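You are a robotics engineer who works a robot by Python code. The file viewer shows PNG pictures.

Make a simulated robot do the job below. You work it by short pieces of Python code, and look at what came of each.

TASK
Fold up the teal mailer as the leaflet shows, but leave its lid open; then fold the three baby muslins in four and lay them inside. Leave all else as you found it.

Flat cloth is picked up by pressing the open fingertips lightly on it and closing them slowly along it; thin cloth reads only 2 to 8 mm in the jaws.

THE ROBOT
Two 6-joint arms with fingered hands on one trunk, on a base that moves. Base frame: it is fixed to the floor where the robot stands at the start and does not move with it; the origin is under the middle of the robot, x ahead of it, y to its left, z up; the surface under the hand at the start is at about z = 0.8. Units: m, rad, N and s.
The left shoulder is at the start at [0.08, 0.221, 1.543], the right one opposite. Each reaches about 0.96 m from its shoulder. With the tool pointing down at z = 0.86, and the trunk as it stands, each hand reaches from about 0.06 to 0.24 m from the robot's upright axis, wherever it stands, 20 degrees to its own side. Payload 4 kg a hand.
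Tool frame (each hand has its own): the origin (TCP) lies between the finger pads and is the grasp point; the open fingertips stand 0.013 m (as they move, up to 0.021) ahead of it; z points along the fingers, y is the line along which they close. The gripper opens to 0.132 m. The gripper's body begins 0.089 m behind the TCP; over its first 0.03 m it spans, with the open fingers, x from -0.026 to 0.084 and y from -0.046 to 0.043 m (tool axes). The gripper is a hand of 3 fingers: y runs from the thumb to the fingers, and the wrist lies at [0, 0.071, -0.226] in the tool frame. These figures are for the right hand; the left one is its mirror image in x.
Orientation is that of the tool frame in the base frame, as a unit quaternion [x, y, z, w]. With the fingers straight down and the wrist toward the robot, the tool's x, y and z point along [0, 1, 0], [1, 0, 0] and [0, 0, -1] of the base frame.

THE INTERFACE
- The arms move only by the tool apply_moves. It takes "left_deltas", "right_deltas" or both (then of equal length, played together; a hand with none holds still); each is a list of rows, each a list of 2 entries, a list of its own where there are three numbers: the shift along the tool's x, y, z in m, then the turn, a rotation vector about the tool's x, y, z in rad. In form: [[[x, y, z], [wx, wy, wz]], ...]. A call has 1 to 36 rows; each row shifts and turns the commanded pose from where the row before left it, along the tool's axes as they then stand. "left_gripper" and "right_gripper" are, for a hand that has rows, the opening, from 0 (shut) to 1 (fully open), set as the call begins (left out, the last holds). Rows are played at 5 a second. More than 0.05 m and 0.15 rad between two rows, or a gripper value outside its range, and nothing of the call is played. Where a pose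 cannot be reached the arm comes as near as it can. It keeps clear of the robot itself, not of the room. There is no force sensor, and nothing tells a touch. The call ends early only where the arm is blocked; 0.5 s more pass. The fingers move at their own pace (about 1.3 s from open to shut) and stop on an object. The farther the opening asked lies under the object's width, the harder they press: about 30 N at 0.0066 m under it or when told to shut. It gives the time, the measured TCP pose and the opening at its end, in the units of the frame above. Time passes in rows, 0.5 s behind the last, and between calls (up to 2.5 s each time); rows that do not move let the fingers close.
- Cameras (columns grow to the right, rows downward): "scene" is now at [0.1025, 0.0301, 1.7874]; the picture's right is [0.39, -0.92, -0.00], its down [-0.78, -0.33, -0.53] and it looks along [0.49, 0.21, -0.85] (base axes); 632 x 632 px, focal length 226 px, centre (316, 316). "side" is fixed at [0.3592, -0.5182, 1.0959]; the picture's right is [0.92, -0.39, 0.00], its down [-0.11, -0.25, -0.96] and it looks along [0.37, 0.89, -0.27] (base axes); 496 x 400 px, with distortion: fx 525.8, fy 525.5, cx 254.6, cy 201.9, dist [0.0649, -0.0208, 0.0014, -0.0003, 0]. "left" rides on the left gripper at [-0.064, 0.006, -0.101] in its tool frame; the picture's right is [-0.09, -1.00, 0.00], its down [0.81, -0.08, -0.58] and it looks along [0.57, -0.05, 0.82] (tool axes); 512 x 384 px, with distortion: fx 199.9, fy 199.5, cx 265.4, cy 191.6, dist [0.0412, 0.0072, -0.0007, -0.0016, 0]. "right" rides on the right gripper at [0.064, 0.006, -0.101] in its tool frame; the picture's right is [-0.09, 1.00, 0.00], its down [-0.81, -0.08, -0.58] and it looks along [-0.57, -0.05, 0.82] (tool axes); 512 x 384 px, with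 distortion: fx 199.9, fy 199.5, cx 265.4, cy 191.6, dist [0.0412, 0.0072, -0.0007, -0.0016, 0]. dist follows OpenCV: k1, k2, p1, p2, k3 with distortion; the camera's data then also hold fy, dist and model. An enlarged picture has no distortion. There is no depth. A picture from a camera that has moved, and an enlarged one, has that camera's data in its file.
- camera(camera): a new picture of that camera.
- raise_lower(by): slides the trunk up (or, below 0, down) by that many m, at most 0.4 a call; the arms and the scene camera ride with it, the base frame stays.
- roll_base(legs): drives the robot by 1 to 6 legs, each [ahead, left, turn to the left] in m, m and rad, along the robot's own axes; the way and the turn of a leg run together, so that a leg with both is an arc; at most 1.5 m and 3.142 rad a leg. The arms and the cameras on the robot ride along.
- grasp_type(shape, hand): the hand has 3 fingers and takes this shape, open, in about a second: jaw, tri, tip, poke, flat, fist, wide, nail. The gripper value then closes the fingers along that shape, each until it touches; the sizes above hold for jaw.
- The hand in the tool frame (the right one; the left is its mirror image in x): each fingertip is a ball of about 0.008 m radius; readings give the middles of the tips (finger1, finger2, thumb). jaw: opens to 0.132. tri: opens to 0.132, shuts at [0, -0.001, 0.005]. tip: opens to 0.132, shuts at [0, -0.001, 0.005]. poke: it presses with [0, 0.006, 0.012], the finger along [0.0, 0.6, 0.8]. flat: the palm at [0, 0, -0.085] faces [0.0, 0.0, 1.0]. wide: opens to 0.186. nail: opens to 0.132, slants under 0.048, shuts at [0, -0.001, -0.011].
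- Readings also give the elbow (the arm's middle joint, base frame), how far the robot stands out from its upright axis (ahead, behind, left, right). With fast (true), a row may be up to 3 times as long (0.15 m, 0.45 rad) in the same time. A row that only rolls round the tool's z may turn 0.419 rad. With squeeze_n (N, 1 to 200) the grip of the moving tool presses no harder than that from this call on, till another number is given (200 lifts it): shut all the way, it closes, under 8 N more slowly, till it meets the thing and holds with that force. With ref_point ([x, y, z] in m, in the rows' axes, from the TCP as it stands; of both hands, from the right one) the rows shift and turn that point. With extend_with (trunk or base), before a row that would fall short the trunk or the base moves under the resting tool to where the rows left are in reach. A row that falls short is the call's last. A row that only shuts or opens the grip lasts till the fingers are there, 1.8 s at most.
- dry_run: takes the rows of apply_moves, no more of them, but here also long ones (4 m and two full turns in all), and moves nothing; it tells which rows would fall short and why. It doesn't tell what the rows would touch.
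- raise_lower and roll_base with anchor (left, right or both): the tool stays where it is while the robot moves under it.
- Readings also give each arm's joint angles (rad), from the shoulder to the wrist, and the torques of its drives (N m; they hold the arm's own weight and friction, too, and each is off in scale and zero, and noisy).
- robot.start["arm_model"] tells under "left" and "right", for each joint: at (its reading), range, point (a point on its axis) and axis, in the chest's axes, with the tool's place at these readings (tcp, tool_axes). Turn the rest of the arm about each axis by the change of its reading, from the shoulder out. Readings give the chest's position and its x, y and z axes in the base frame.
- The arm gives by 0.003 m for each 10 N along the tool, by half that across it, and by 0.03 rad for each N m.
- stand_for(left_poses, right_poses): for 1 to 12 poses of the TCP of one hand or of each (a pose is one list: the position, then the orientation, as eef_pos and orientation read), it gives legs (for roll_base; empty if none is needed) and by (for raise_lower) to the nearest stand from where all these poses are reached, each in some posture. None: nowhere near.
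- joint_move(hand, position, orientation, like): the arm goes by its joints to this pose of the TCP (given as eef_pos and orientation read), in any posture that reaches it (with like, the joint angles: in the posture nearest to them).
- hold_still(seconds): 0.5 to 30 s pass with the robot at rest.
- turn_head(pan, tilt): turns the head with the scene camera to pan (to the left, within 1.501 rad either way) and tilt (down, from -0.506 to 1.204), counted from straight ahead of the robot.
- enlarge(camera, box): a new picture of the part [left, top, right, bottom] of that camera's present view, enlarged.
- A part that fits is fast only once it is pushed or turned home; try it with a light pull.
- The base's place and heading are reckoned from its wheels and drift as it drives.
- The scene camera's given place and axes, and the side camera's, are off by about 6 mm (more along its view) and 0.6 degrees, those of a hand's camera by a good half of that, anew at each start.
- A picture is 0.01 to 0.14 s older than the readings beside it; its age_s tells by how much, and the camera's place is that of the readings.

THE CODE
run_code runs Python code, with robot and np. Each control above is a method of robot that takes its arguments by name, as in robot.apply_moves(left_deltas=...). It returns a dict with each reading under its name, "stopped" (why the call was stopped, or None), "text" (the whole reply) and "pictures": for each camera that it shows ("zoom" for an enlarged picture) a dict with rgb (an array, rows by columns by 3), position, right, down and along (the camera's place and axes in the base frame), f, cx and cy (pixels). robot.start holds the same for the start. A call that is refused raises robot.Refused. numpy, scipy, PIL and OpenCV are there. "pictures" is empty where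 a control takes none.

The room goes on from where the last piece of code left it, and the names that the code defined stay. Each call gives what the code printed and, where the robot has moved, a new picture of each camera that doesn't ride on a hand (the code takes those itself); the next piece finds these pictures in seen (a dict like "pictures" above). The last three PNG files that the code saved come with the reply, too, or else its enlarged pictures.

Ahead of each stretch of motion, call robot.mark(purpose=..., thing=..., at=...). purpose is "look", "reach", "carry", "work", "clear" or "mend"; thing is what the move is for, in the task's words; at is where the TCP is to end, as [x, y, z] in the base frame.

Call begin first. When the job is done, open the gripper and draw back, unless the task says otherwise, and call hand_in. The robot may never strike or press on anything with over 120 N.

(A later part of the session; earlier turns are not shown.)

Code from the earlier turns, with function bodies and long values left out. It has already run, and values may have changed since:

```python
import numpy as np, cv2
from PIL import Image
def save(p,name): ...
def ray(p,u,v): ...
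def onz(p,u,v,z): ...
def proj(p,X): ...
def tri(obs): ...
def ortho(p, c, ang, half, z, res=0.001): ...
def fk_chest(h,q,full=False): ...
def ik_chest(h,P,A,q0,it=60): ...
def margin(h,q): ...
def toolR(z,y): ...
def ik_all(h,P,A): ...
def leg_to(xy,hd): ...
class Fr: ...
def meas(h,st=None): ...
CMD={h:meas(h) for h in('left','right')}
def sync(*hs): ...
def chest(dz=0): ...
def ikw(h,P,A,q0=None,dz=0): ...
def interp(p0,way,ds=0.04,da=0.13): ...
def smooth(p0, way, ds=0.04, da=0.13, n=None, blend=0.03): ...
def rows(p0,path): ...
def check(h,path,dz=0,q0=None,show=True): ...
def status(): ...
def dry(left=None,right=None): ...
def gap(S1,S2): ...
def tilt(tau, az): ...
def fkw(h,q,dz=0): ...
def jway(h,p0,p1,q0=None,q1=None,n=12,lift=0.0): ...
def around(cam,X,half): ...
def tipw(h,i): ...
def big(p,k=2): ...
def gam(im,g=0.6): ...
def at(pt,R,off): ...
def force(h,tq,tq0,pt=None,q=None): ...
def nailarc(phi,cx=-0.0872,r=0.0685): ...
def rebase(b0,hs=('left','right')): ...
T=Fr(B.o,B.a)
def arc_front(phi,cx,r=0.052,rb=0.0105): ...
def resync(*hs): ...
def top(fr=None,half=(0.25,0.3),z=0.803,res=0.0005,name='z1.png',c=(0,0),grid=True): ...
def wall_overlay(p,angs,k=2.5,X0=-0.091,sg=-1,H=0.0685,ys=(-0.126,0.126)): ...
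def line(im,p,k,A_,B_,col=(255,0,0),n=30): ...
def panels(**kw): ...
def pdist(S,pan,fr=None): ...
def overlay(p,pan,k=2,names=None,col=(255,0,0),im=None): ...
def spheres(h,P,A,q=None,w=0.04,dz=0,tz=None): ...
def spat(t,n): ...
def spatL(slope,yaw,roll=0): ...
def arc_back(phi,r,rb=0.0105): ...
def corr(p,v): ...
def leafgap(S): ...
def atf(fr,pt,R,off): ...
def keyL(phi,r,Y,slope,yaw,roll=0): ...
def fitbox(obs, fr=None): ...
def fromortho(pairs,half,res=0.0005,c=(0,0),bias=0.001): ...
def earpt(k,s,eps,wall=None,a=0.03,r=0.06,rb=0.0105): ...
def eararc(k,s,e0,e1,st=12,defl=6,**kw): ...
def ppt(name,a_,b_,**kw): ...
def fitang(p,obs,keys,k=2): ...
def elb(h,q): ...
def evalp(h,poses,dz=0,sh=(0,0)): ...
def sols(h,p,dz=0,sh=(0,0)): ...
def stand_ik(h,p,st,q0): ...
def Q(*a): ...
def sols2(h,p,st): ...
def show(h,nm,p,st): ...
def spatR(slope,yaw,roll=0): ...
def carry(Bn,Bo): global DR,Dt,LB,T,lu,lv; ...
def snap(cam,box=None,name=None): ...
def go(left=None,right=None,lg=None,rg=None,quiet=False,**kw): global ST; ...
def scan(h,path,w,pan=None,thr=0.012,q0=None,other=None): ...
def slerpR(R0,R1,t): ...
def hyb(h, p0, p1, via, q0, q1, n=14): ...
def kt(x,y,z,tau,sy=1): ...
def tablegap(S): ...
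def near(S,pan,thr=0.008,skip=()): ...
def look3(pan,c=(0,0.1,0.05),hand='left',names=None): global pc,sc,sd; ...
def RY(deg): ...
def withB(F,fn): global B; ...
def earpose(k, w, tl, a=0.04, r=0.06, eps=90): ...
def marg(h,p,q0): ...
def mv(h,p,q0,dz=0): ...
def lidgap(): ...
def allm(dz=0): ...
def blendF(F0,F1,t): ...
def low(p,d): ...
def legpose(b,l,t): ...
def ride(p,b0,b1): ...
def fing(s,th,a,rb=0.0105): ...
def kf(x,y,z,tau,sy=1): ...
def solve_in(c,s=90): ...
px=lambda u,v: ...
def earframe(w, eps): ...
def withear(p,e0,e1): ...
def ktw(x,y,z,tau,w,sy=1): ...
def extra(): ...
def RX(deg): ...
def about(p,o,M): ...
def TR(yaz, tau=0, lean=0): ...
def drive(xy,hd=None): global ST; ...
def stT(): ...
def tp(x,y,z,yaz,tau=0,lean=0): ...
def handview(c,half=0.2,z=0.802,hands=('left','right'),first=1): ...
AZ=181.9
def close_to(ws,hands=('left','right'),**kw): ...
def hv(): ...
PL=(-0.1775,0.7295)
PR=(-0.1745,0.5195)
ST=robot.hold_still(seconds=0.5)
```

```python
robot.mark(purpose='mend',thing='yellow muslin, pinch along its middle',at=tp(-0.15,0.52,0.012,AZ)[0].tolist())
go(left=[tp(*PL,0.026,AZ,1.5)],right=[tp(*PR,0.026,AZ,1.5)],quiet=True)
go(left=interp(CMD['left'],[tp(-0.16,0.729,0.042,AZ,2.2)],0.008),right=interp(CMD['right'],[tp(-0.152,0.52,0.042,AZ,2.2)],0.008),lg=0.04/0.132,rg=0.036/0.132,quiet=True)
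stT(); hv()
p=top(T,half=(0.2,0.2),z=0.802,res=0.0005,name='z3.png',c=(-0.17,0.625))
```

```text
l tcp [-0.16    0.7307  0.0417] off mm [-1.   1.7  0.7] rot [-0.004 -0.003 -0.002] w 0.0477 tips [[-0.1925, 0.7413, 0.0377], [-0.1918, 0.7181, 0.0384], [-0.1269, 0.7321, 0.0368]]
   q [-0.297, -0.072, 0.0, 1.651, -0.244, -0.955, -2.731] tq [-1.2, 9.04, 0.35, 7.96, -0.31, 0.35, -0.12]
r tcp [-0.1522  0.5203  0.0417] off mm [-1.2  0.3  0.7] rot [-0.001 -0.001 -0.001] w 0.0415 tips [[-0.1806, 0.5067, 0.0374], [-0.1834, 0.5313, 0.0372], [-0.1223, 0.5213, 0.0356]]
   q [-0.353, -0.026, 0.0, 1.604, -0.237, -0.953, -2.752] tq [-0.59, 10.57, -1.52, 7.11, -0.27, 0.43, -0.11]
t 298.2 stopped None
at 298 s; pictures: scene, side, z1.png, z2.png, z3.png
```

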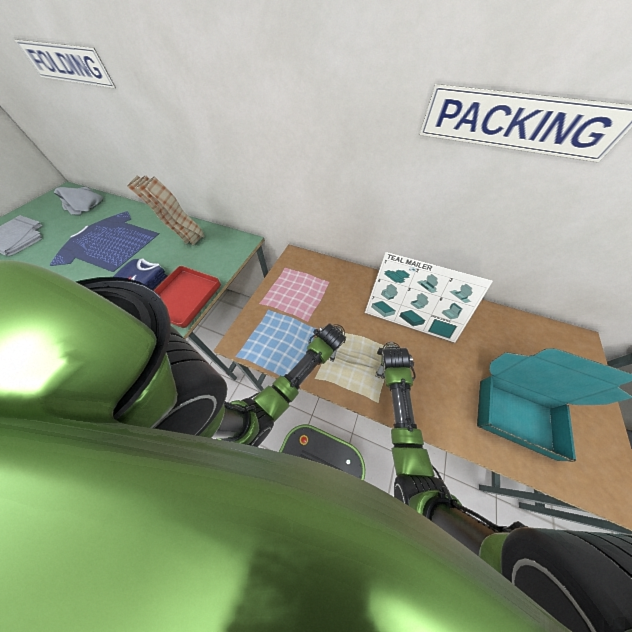

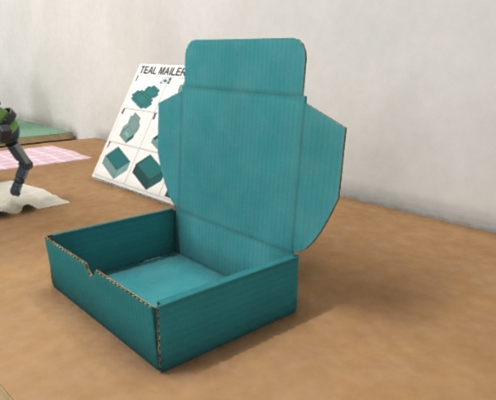

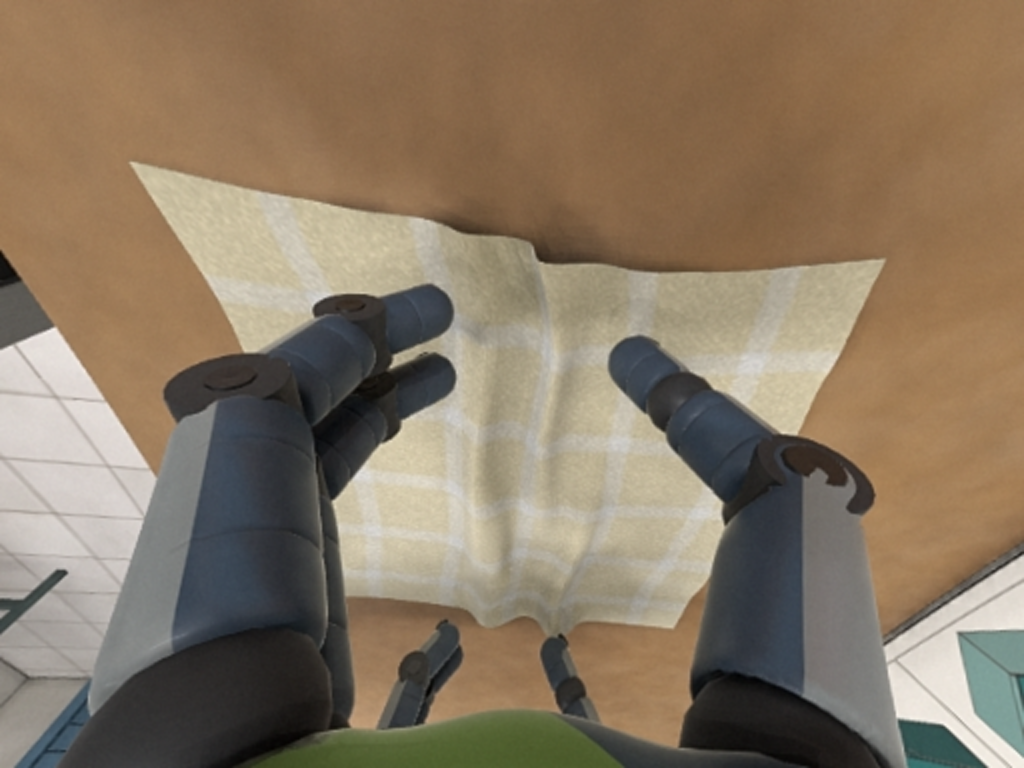

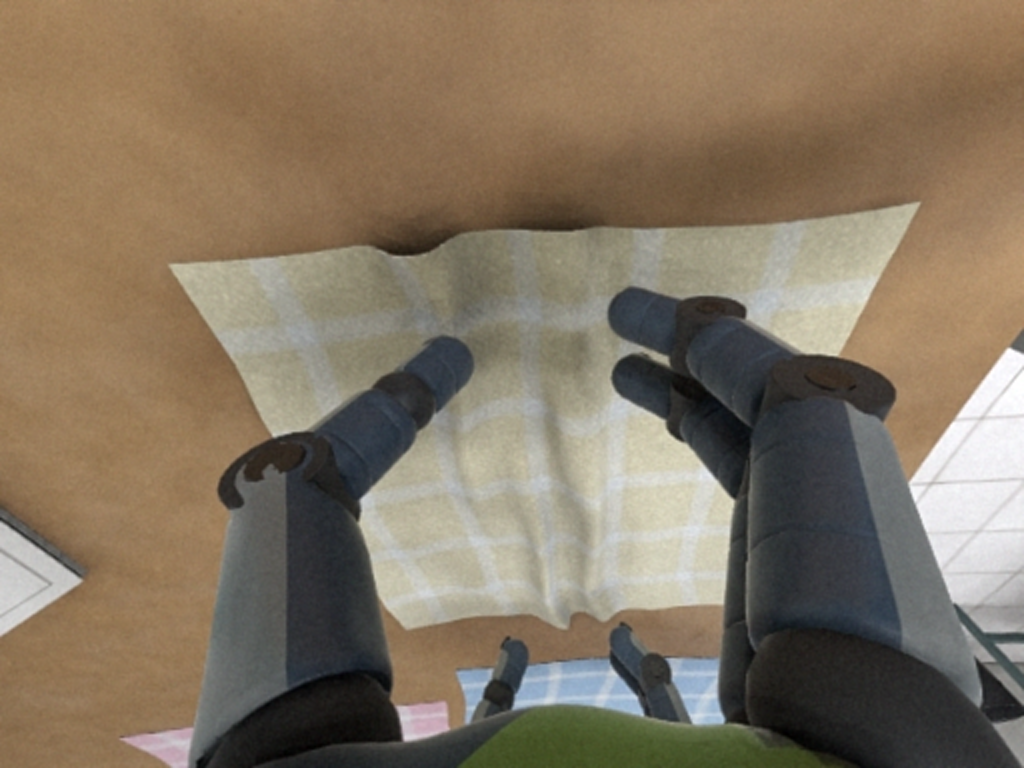

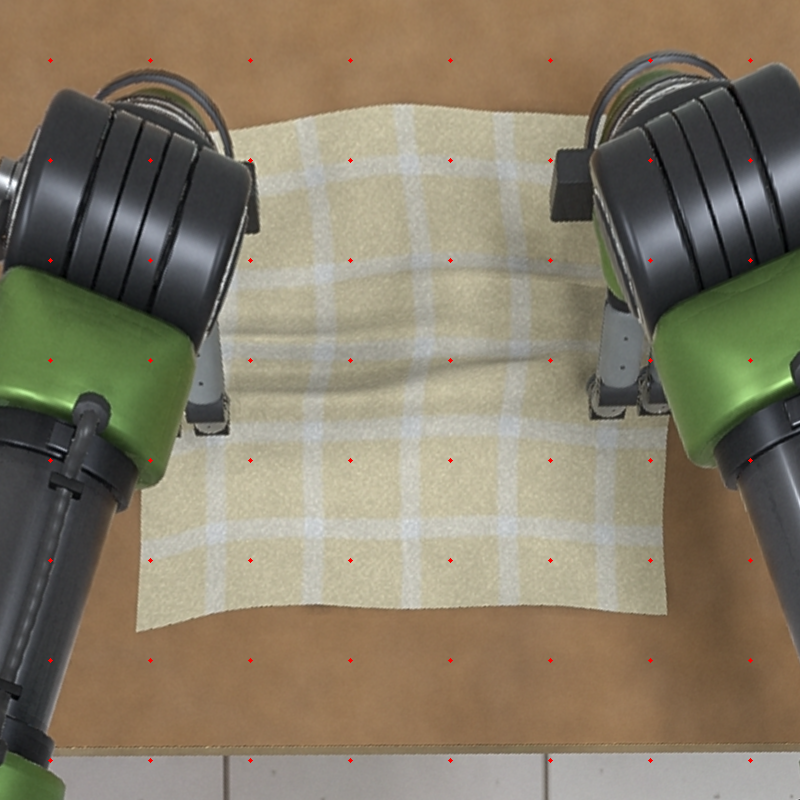

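```python
def hgrid(h,c,half=0.15,z=0.803,res=0.0003,name='z1.png',step=0.01):
    p=snap(h); im=ortho(p,T.p(c[0],c[1],0),T.a,(half,half),z,res); im=np.ascontiguousarray(im)
    for x in np.arange(-0.5,0.5,step):
        v=int(round((half+c[0]-x)/res))
        if 0<=v<im.shape[0]:
            major=abs(x/0.05-round(x/0.05))<1e-6
            for y in np.arange(-0.5,1.5,0.05):
                u=int(round((half+c[1]-y)/res))
                if 0<=u<im.shape[1]:
                    cv2.circle(im,(u,v),3 if major else 1,(255,0,0),-1)
                    if major: cv2.putText(im,'%.2f,%.2f'%(x,y),(u+4,v-4),cv2.FONT_HERSHEY_SIMPLEX,0.4,(160,0,0),1,cv2.LINE_AA)
    Image.fromarray(im).save(name); return p
hgrid('left',(-0.16,0.70),name='z1.png'); hgrid('right',(-0.16,0.55),name='z2.png')
```

```text
at 298 s; pictures: z1.png, z2.png
```

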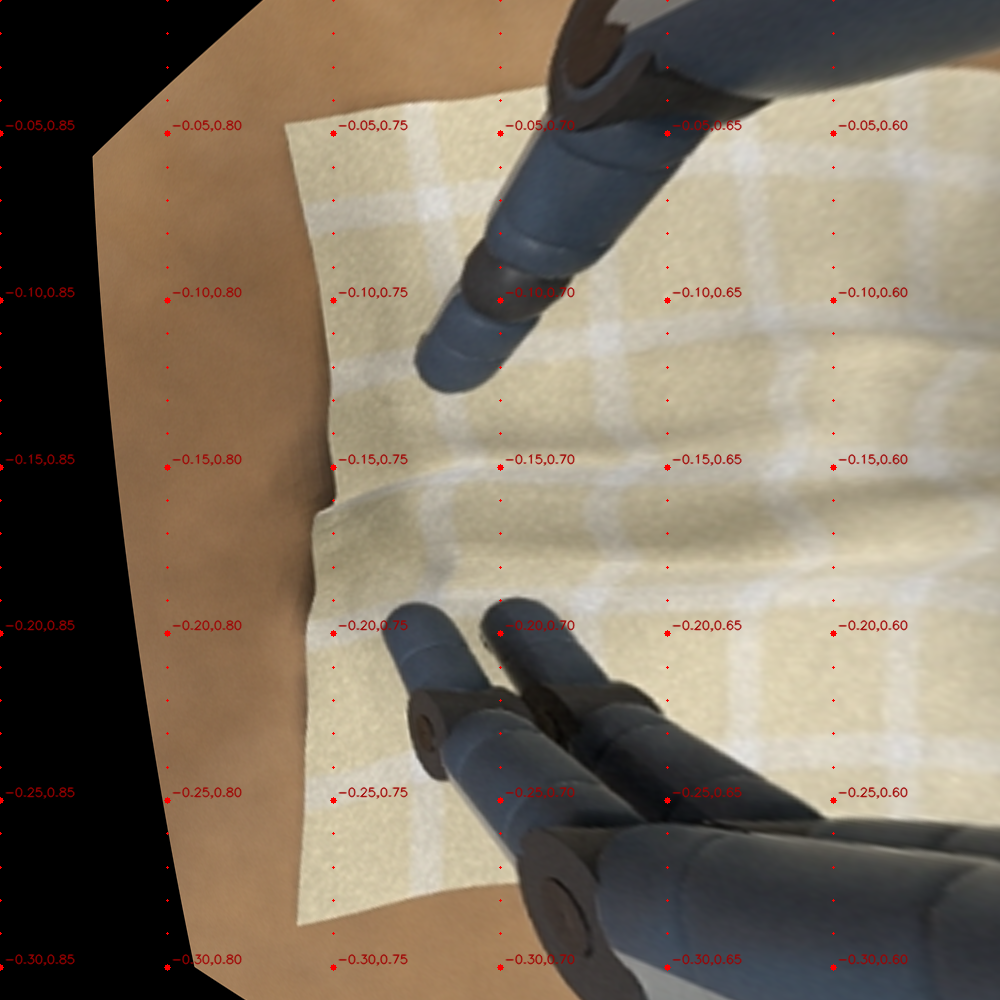

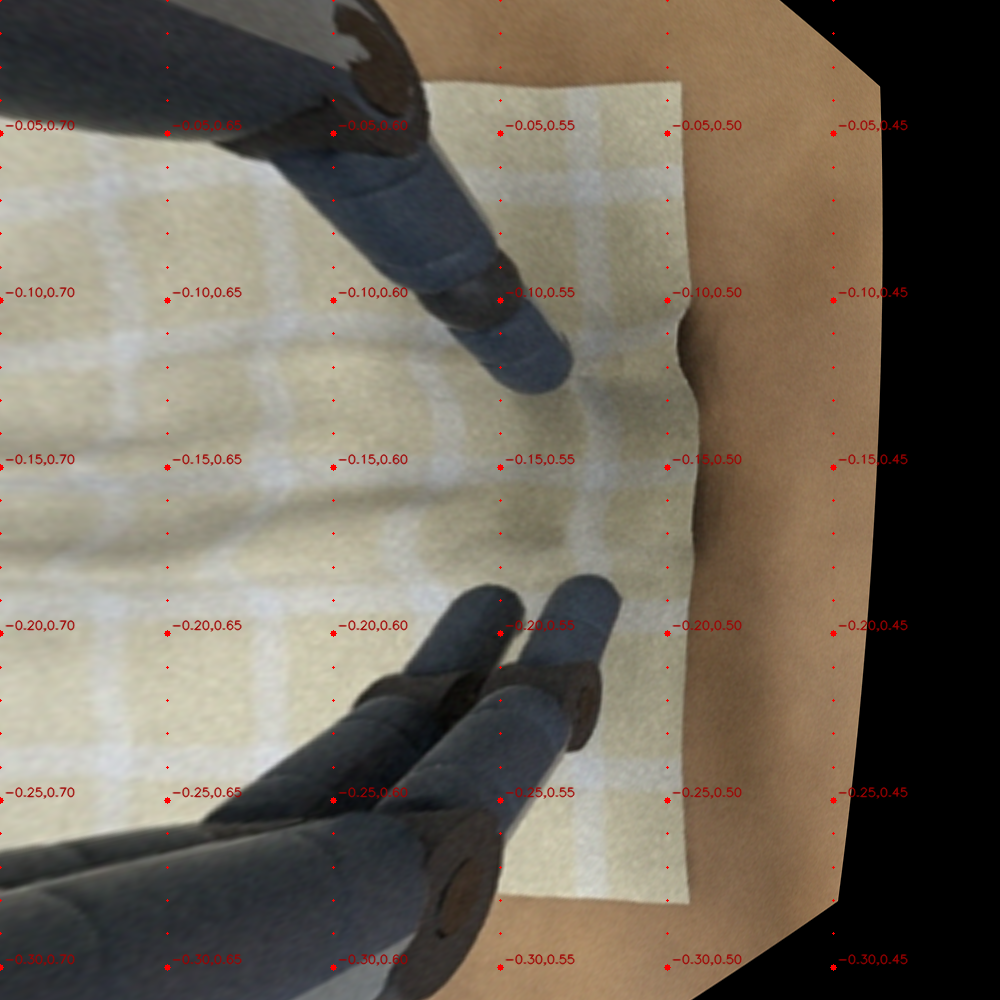

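```python
AZ=181; PL=(-0.161,0.727); PR=(-0.156,0.522)
robot.mark(purpose='reach',thing='yellow muslin',at=tp(*PR,0.012,AZ)[0].tolist())
go(left=[tp(*PL,z,AZ,2.2) for z in(0.032,0.021,0.015,0.0123)],right=[tp(*PR,z,AZ,2.2) for z in(0.032,0.021,0.015,0.0123)],lg=0.033/0.132,rg=0.028/0.132,quiet=True)
stT()
robot.mark(purpose='work',thing='yellow muslin, pinch along its middle',at=CMD['right'][0].tolist())
go(left=[CMD['left']]*3,right=[CMD['right']]*3,lg=0.0,rg=0.0,squeeze_n=30,quiet=True)
stT(); hv()
p=top(T,half=(0.2,0.2),z=0.802,res=0.0005,name='z3.png',c=(-0.17,0.625))
```

```text
l tcp [-0.1601  0.7282  0.0157] off mm [-0.1  1.2  4.4] rot [-0.006 -0.009  0.004] w 0.0322 tips [[-0.1843, 0.7394, 0.0113], [-0.1841, 0.7161, 0.0112], [-0.1358, 0.7287, 0.0116]]
   q [-0.302, -0.061, 0.0, 1.56, -0.258, -0.873, -2.709] tq [-1.49, 6.1, 0.41, 5.0, 0.1, 0.1, -0.04]
r tcp [-0.1558  0.5225  0.0157] off mm [-0.8  0.5  4.4] rot [-0.004 -0.005 -0.001] w 0.0273 tips [[-0.1769, 0.5098, 0.0116], [-0.1779, 0.5346, 0.0118], [-0.1347, 0.5226, 0.0107]]
   q [-0.363, -0.023, 0.0, 1.52, -0.274, -0.88, -2.693] tq [-0.87, 7.28, -1.55, 4.32, 0.06, -0.06, 0.01]
t 299.4 stopped None
l tcp [-0.1593  0.7283  0.0153] off mm [0.7 1.3 4. ] rot [-0.003 -0.009  0.004] w 0.0074 tips [[-0.1693, 0.7403, 0.0105], [-0.1712, 0.7162, 0.0106], [-0.1477, 0.7285, 0.0103]]
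   q [-0.302, -0.059, 0.0, 1.559, -0.26, -0.873, -2.709] tq [-0.75, 5.99, 0.1, 4.09, 0.09, -0.28, -0.29]
r tcp [-0.1549  0.5226  0.016 ] off mm [0.1 0.6 4.7] rot [-0.003 -0.005 -0.   ] w 0.0 tips [[-0.1624, 0.5103, 0.0102], [-0.1619, 0.5347, 0.0107], [-0.1464, 0.5227, 0.0111]]
   q [-0.363, -0.021, 0.0, 1.52, -0.274, -0.88, -2.695] tq [-0.48, 6.06, -1.26, 4.0, 0.1, -0.29, -0.11]
t 300.7 stopped None
at 302 s; pictures: scene, side, z1.png, z2.png, z3.png
```

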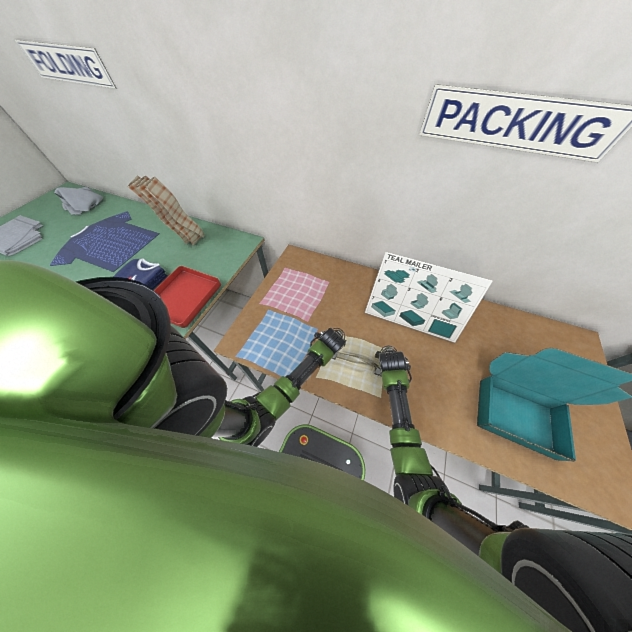

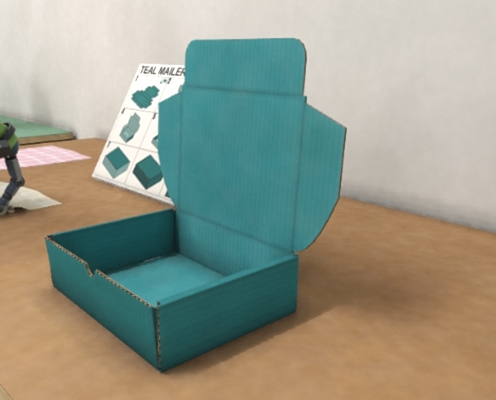

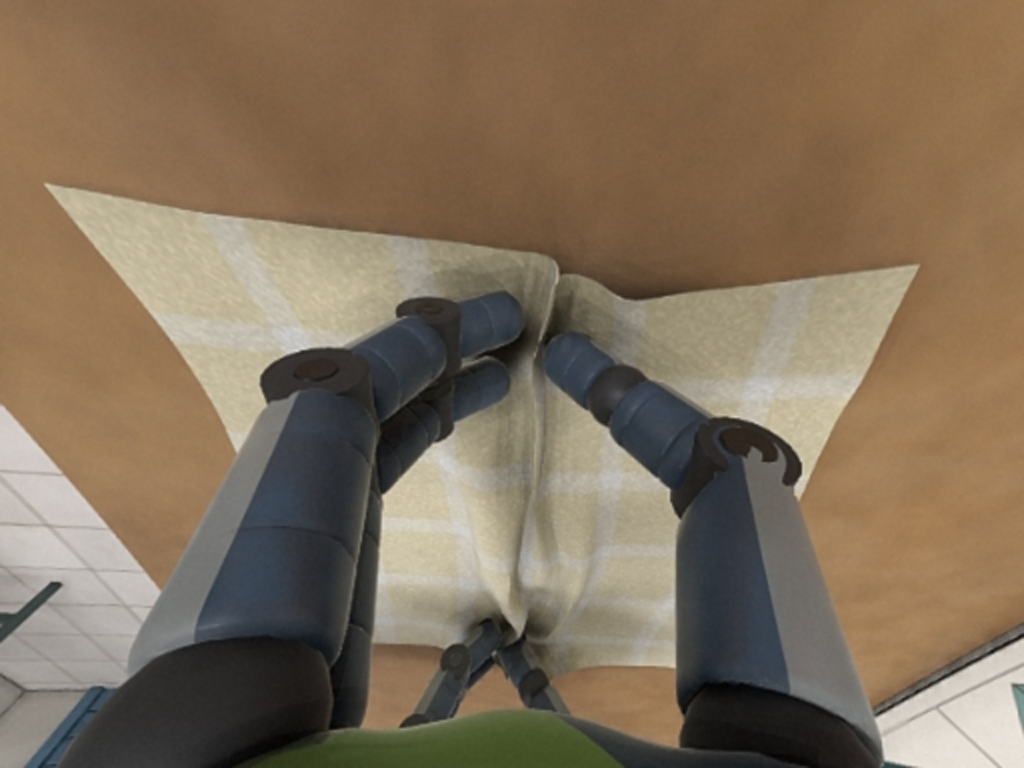

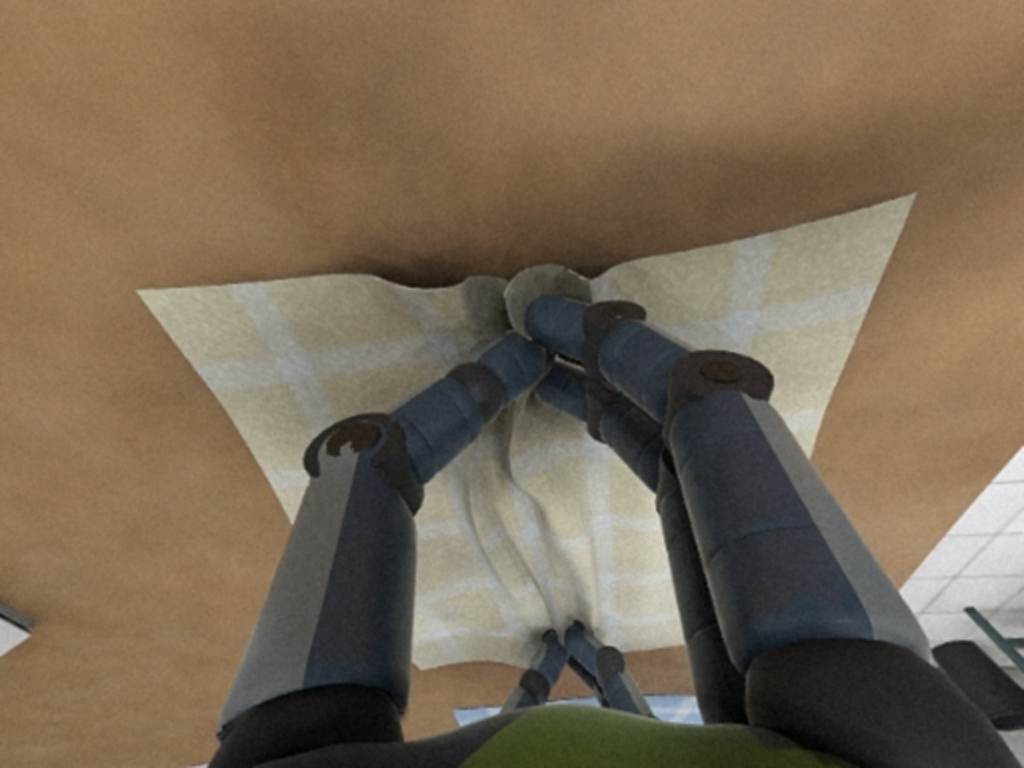

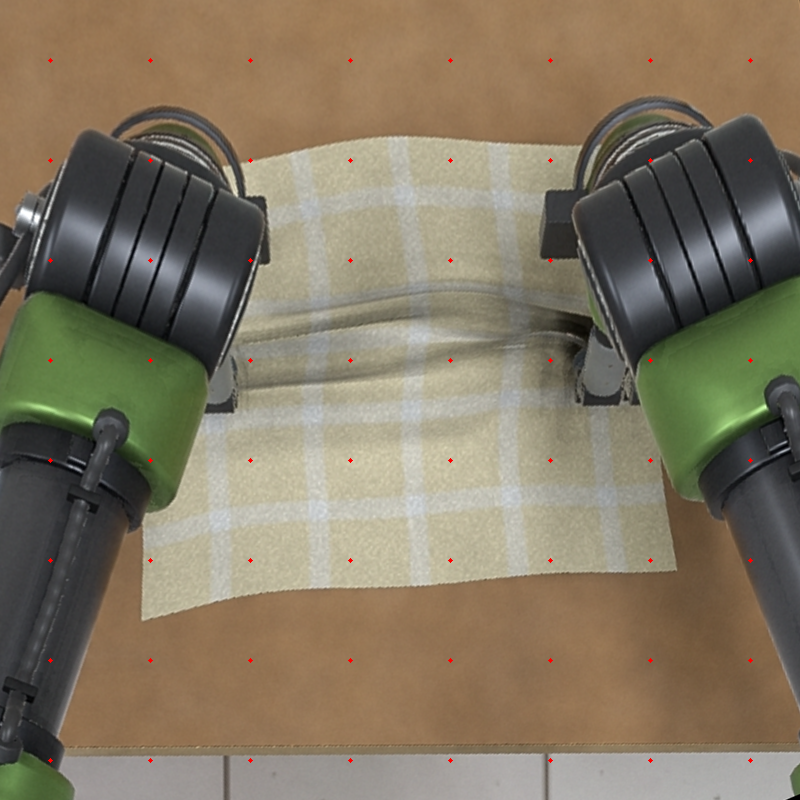

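```python
stT()
hgrid('left',(-0.16,0.70),name='z1.png'); hgrid('right',(-0.16,0.55),name='z2.png')
p=snap('left',[215,110,335,230]); Image.fromarray(big(p,2)).save('z3.png')
```

```text
l tcp [-0.1593  0.7283  0.0153] off mm [0.7 1.3 4. ] rot [-0.003 -0.009  0.004] w 0.0074 tips [[-0.1693, 0.7403, 0.0105], [-0.1712, 0.7162, 0.0106], [-0.1477, 0.7285, 0.0103]]
   q [-0.302, -0.059, 0.0, 1.559, -0.26, -0.873, -2.709] tq [-0.75, 5.99, 0.1, 4.09, 0.09, -0.28, -0.29]
r tcp [-0.1549  0.5226  0.016 ] off mm [0.1 0.6 4.7] rot [-0.003 -0.005 -0.   ] w 0.0 tips [[-0.1624, 0.5103, 0.0102], [-0.1619, 0.5347, 0.0107], [-0.1464, 0.5227, 0.0111]]
   q [-0.363, -0.021, 0.0, 1.52, -0.274, -0.88, -2.695] tq [-0.48, 6.06, -1.26, 4.0, 0.1, -0.29, -0.11]
t 300.7 stopped None
at 302 s; pictures: z1.png, z2.png, z3.png
```

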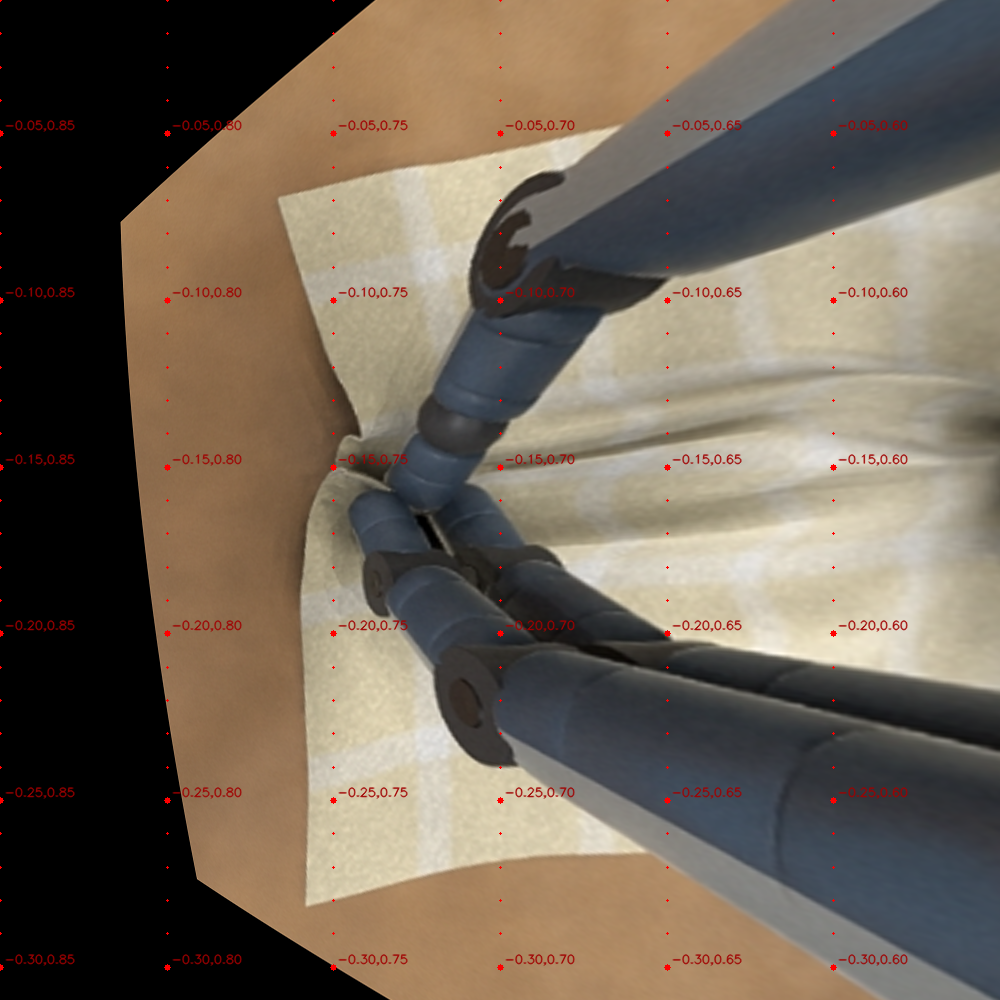

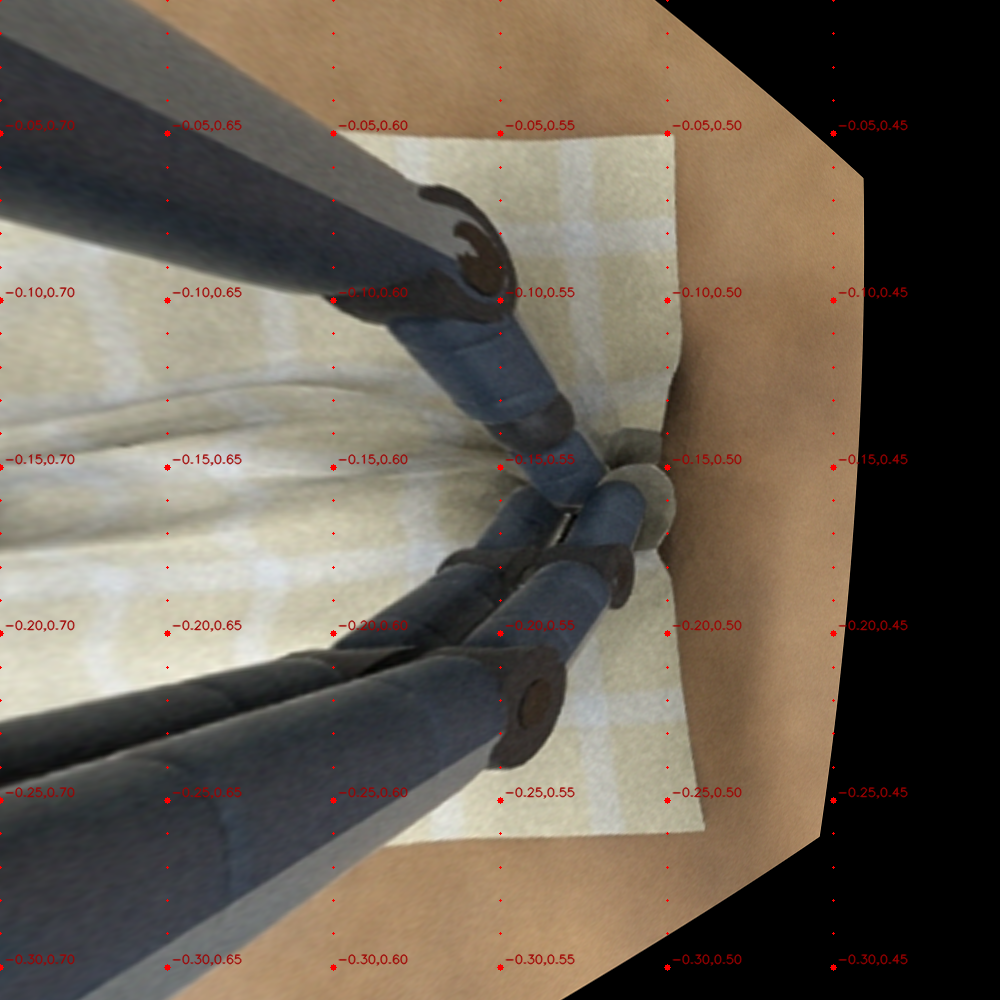

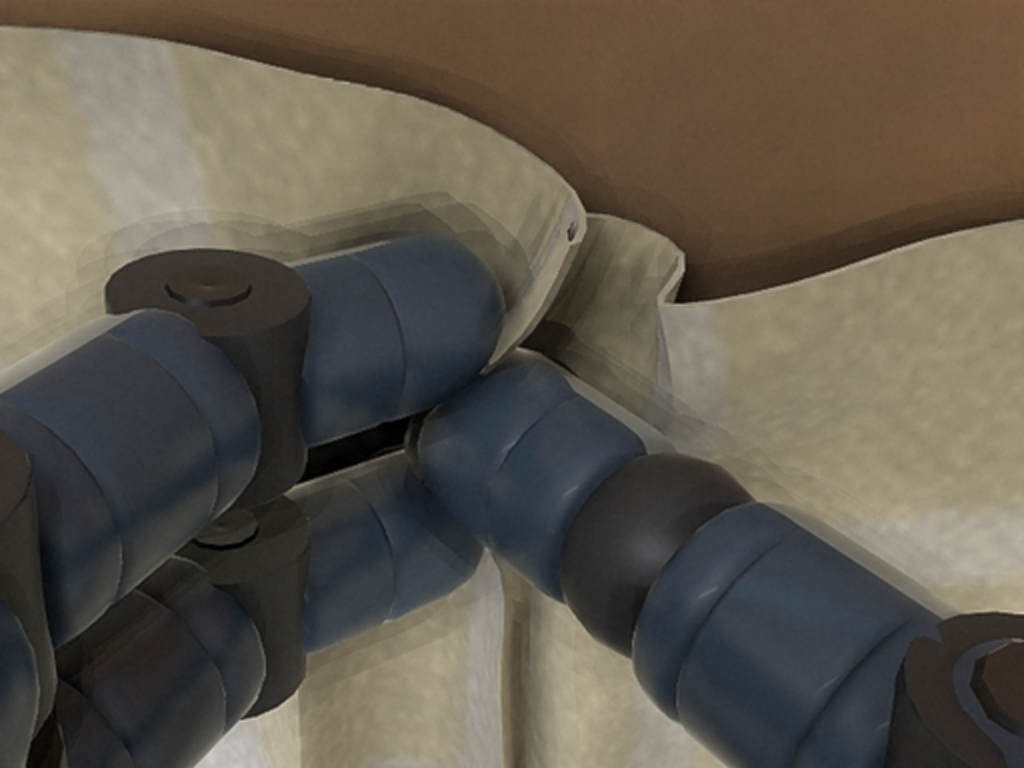

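```python
robot.mark(purpose='work',thing='yellow muslin, first fold',at=tp(PR[0]+0.01,PR[1],0.05,AZ)[0].tolist())
zs=[(0,0.016),(0.001,0.023),(0.004,0.033),(0.008,0.045)]
go(left=[tp(PL[0]+dx,PL[1],z,AZ,2.2) for dx,z in zs],right=[tp(PR[0]+dx,PR[1],z,AZ,2.2) for dx,z in zs],quiet=True)
stT(); hv()
p=snap('side',[0,130,130,240]); Image.fromarray(big(p,2)).save('z3.png')
```

```text
l tcp [-0.1531  0.7287  0.0448] off mm [-1.1  1.7  0.8] rot [-0.001 -0.001  0.004] w 0.0 tips [[-0.1582, 0.7403, 0.0399], [-0.1558, 0.7168, 0.041], [-0.1466, 0.7285, 0.0416]]
   q [-0.295, -0.052, 0.0, 1.641, -0.237, -0.965, -2.745] tq [-1.09, 9.57, 0.24, 7.63, -0.33, 0.31, -0.19]
r tcp [-0.1479  0.5228  0.0445] off mm [-0.9  0.8  0.5] rot [-0.004 -0.    -0.   ] w 0.0 tips [[-0.1505, 0.5108, 0.0395], [-0.1518, 0.5345, 0.0385], [-0.1427, 0.5228, 0.0411]]
   q [-0.358, -0.014, 0.0, 1.599, -0.251, -0.967, -2.731] tq [0.09, 9.66, -1.2, 7.39, -0.23, 0.4, -0.16]
t 303.4 stopped None
at 304 s; pictures: scene, side, z1.png, z2.png, z3.png
```

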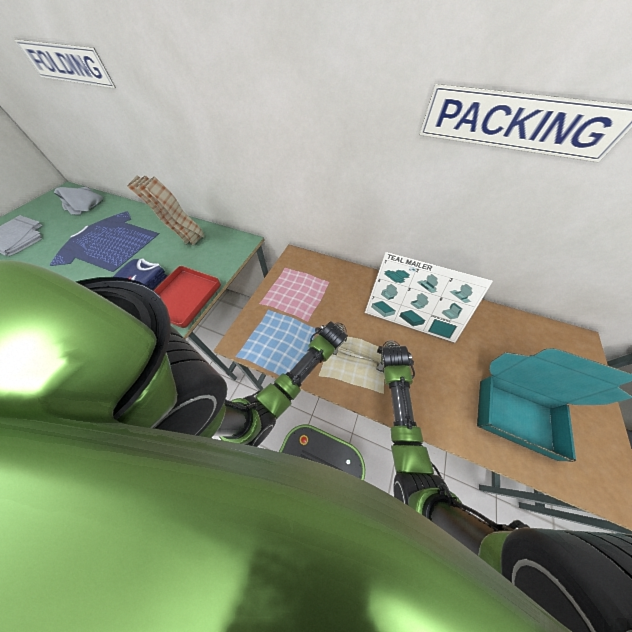

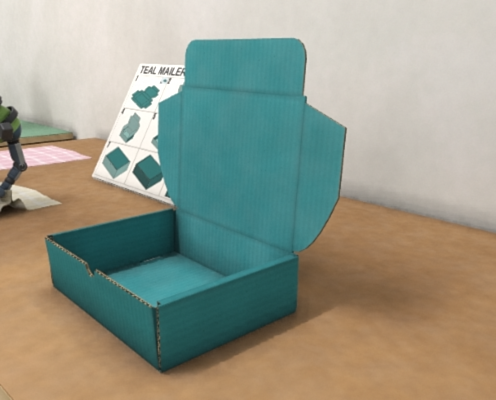

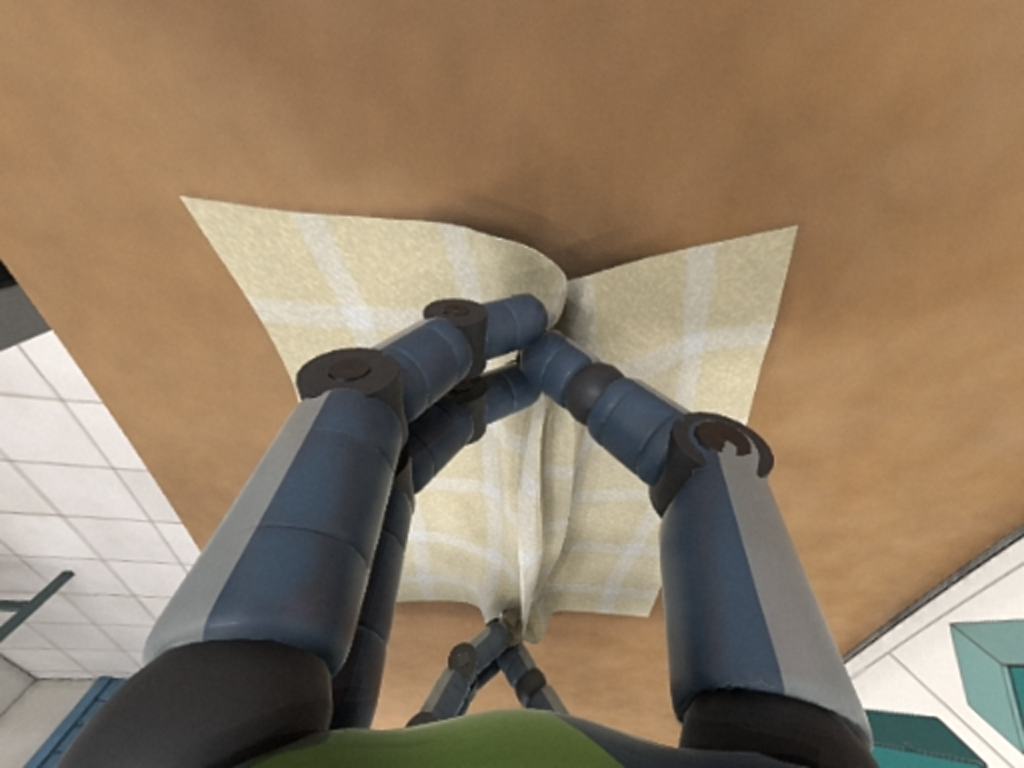

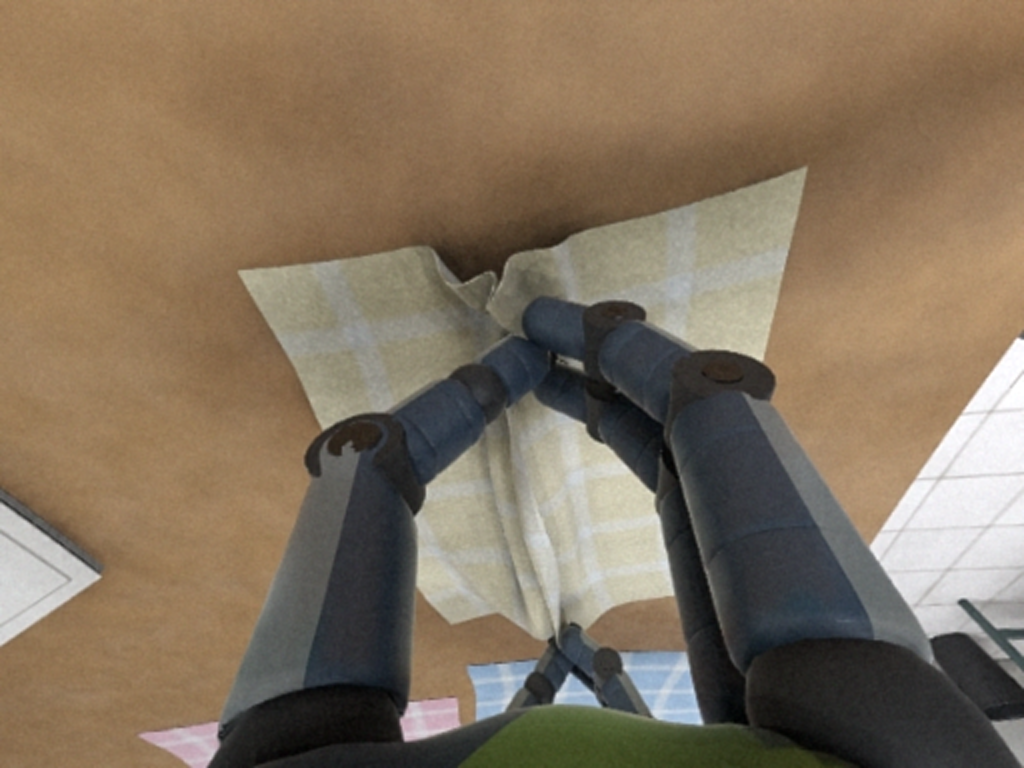

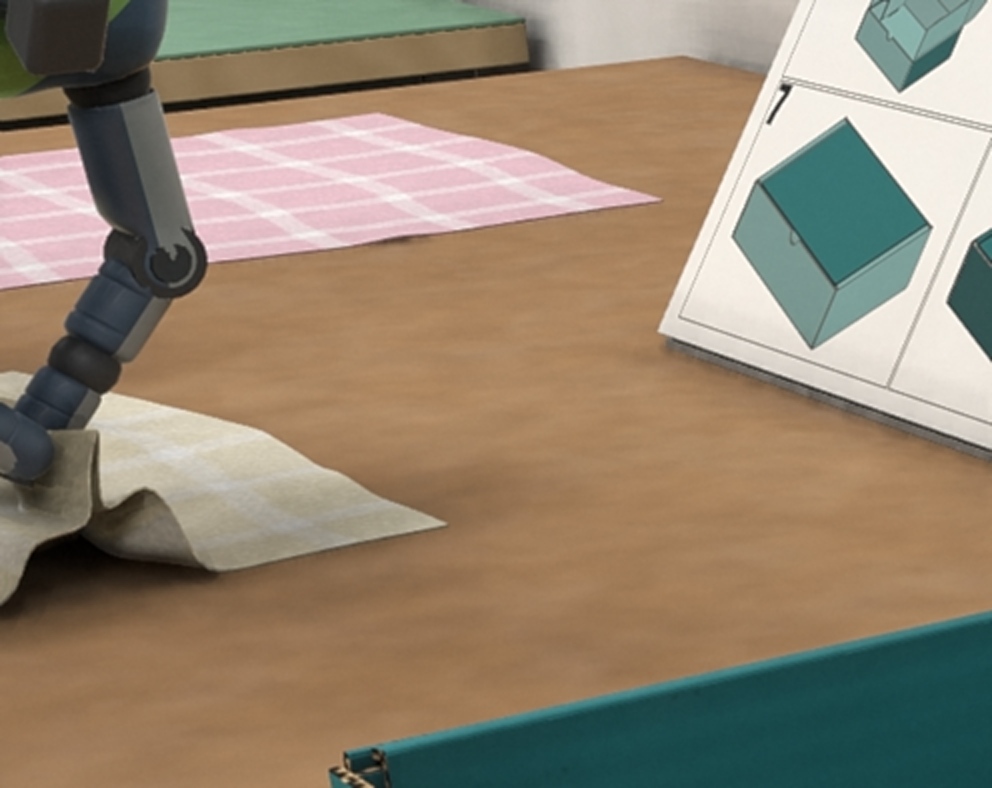

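```python
hgrid('right',(-0.16,0.55),name='z1.png')
p=snap('left',[220,280,300,360]); Image.fromarray(big(p,2)).save('z2.png')
p=snap('right',[240,280,320,360]); Image.fromarray(big(p,2)).save('z3.png')
```

```text
at 304 s; pictures: z1.png, z2.png, z3.png
```

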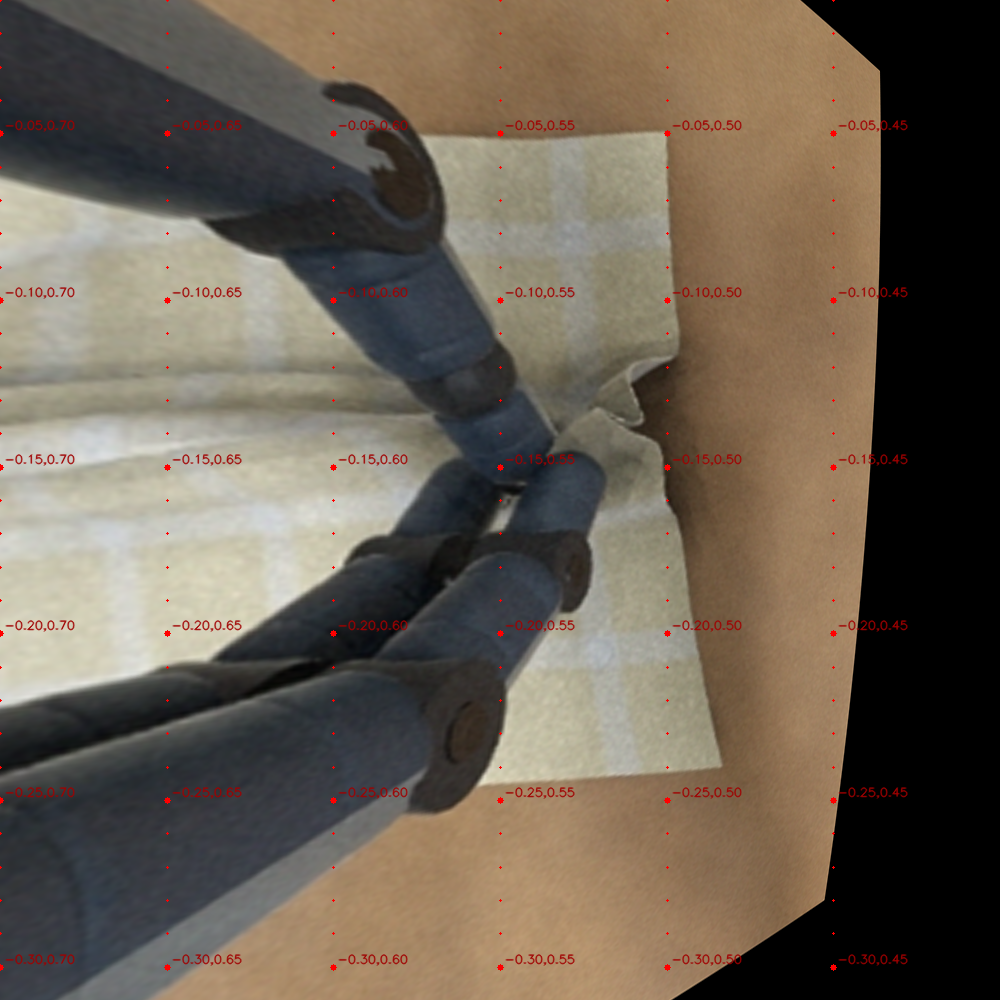

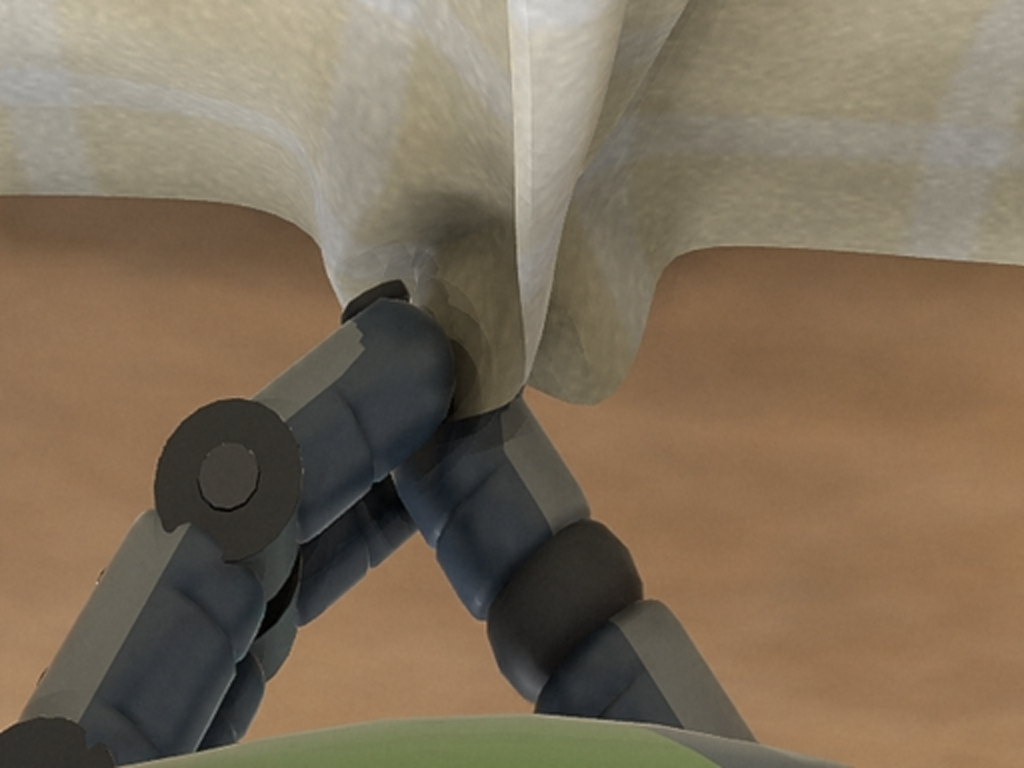

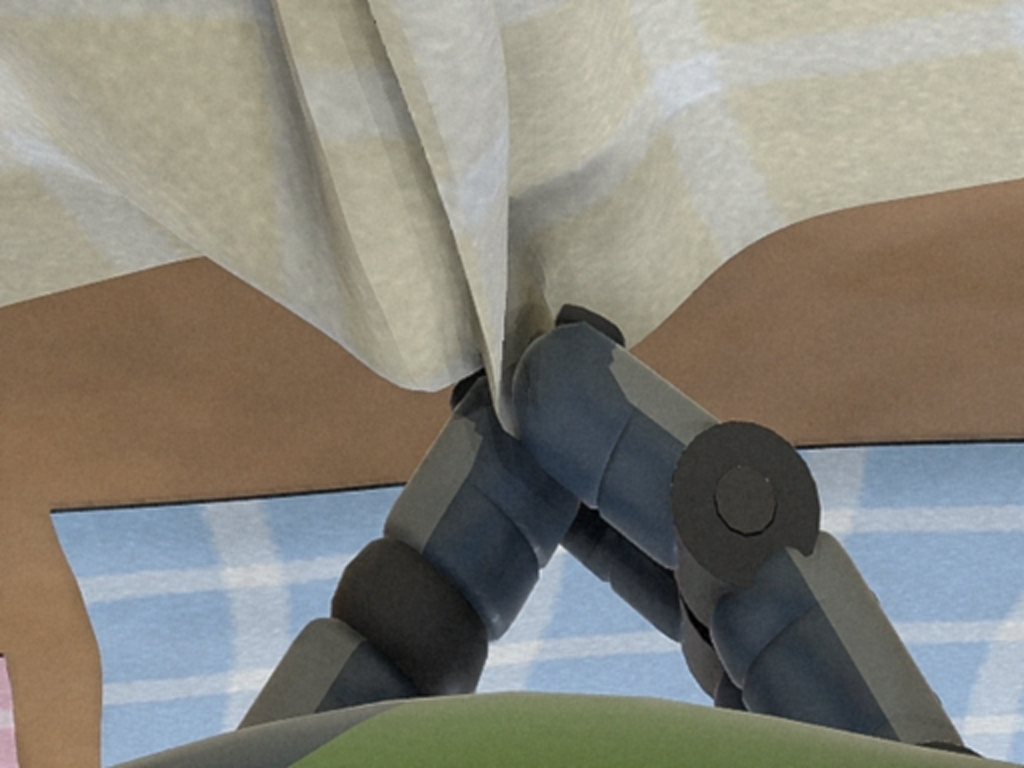

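```python
AZ=180.5
wl=[tp(-0.125,0.727,0.105,AZ,-2),tp(-0.07,0.727,0.15,AZ,-8)]; wr=[tp(-0.122,0.522,0.105,AZ,-2),tp(-0.07,0.522,0.15,AZ,-8)]
pl=smooth(CMD['left'],wl,0.022,0.1,n=8); pr=smooth(CMD['right'],wr,0.022,0.1,n=8)
check('left',pl); check('right',pr)
robot.mark(purpose='work',thing='yellow muslin, first fold',at=pr[-1][0].tolist())
go(left=pl,right=pr,quiet=True)
stT(); hv()
p=snap('side',[0,100,130,240]); Image.fromarray(big(p,2)).save('z3.png')
```

```text
left rows 8 err 0.0000 margin 0.17 jump 0.04 q end [-0.26  0.08  1.75 -0.24 -1.02 -2.83]
right rows 8 err 0.0000 margin 0.21 jump 0.04 q end [-0.32  0.1   1.72 -0.27 -1.03 -2.79]
l tcp [-0.0704  0.729   0.1497] off mm [-1.4  2.   0.7] rot [0.    0.004 0.004] w 0.0 tips [[-0.0744, 0.7408, 0.144], [-0.0725, 0.7172, 0.1455], [-0.0635, 0.7288, 0.1476]]
   q [-0.264, 0.066, 0.0, 1.773, -0.241, -1.037, -2.824] tq [-0.91, 11.39, 0.27, 7.6, -0.36, 0.7, -0.19]
r tcp [-0.0696  0.523   0.1498] off mm [-0.6  1.   0.8] rot [-0.003  0.002  0.001] w 0.0 tips [[-0.0714, 0.511, 0.1443], [-0.0728, 0.5352, 0.1438], [-0.0639, 0.5229, 0.1474]]
   q [-0.326, 0.091, 0.0, 1.744, -0.271, -1.037, -2.791] tq [-0.65, 11.83, -1.16, 7.55, -0.45, 0.77, -0.05]
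t 306.2 stopped None
at 307 s; pictures: scene, side, z1.png, z2.png, z3.png
```

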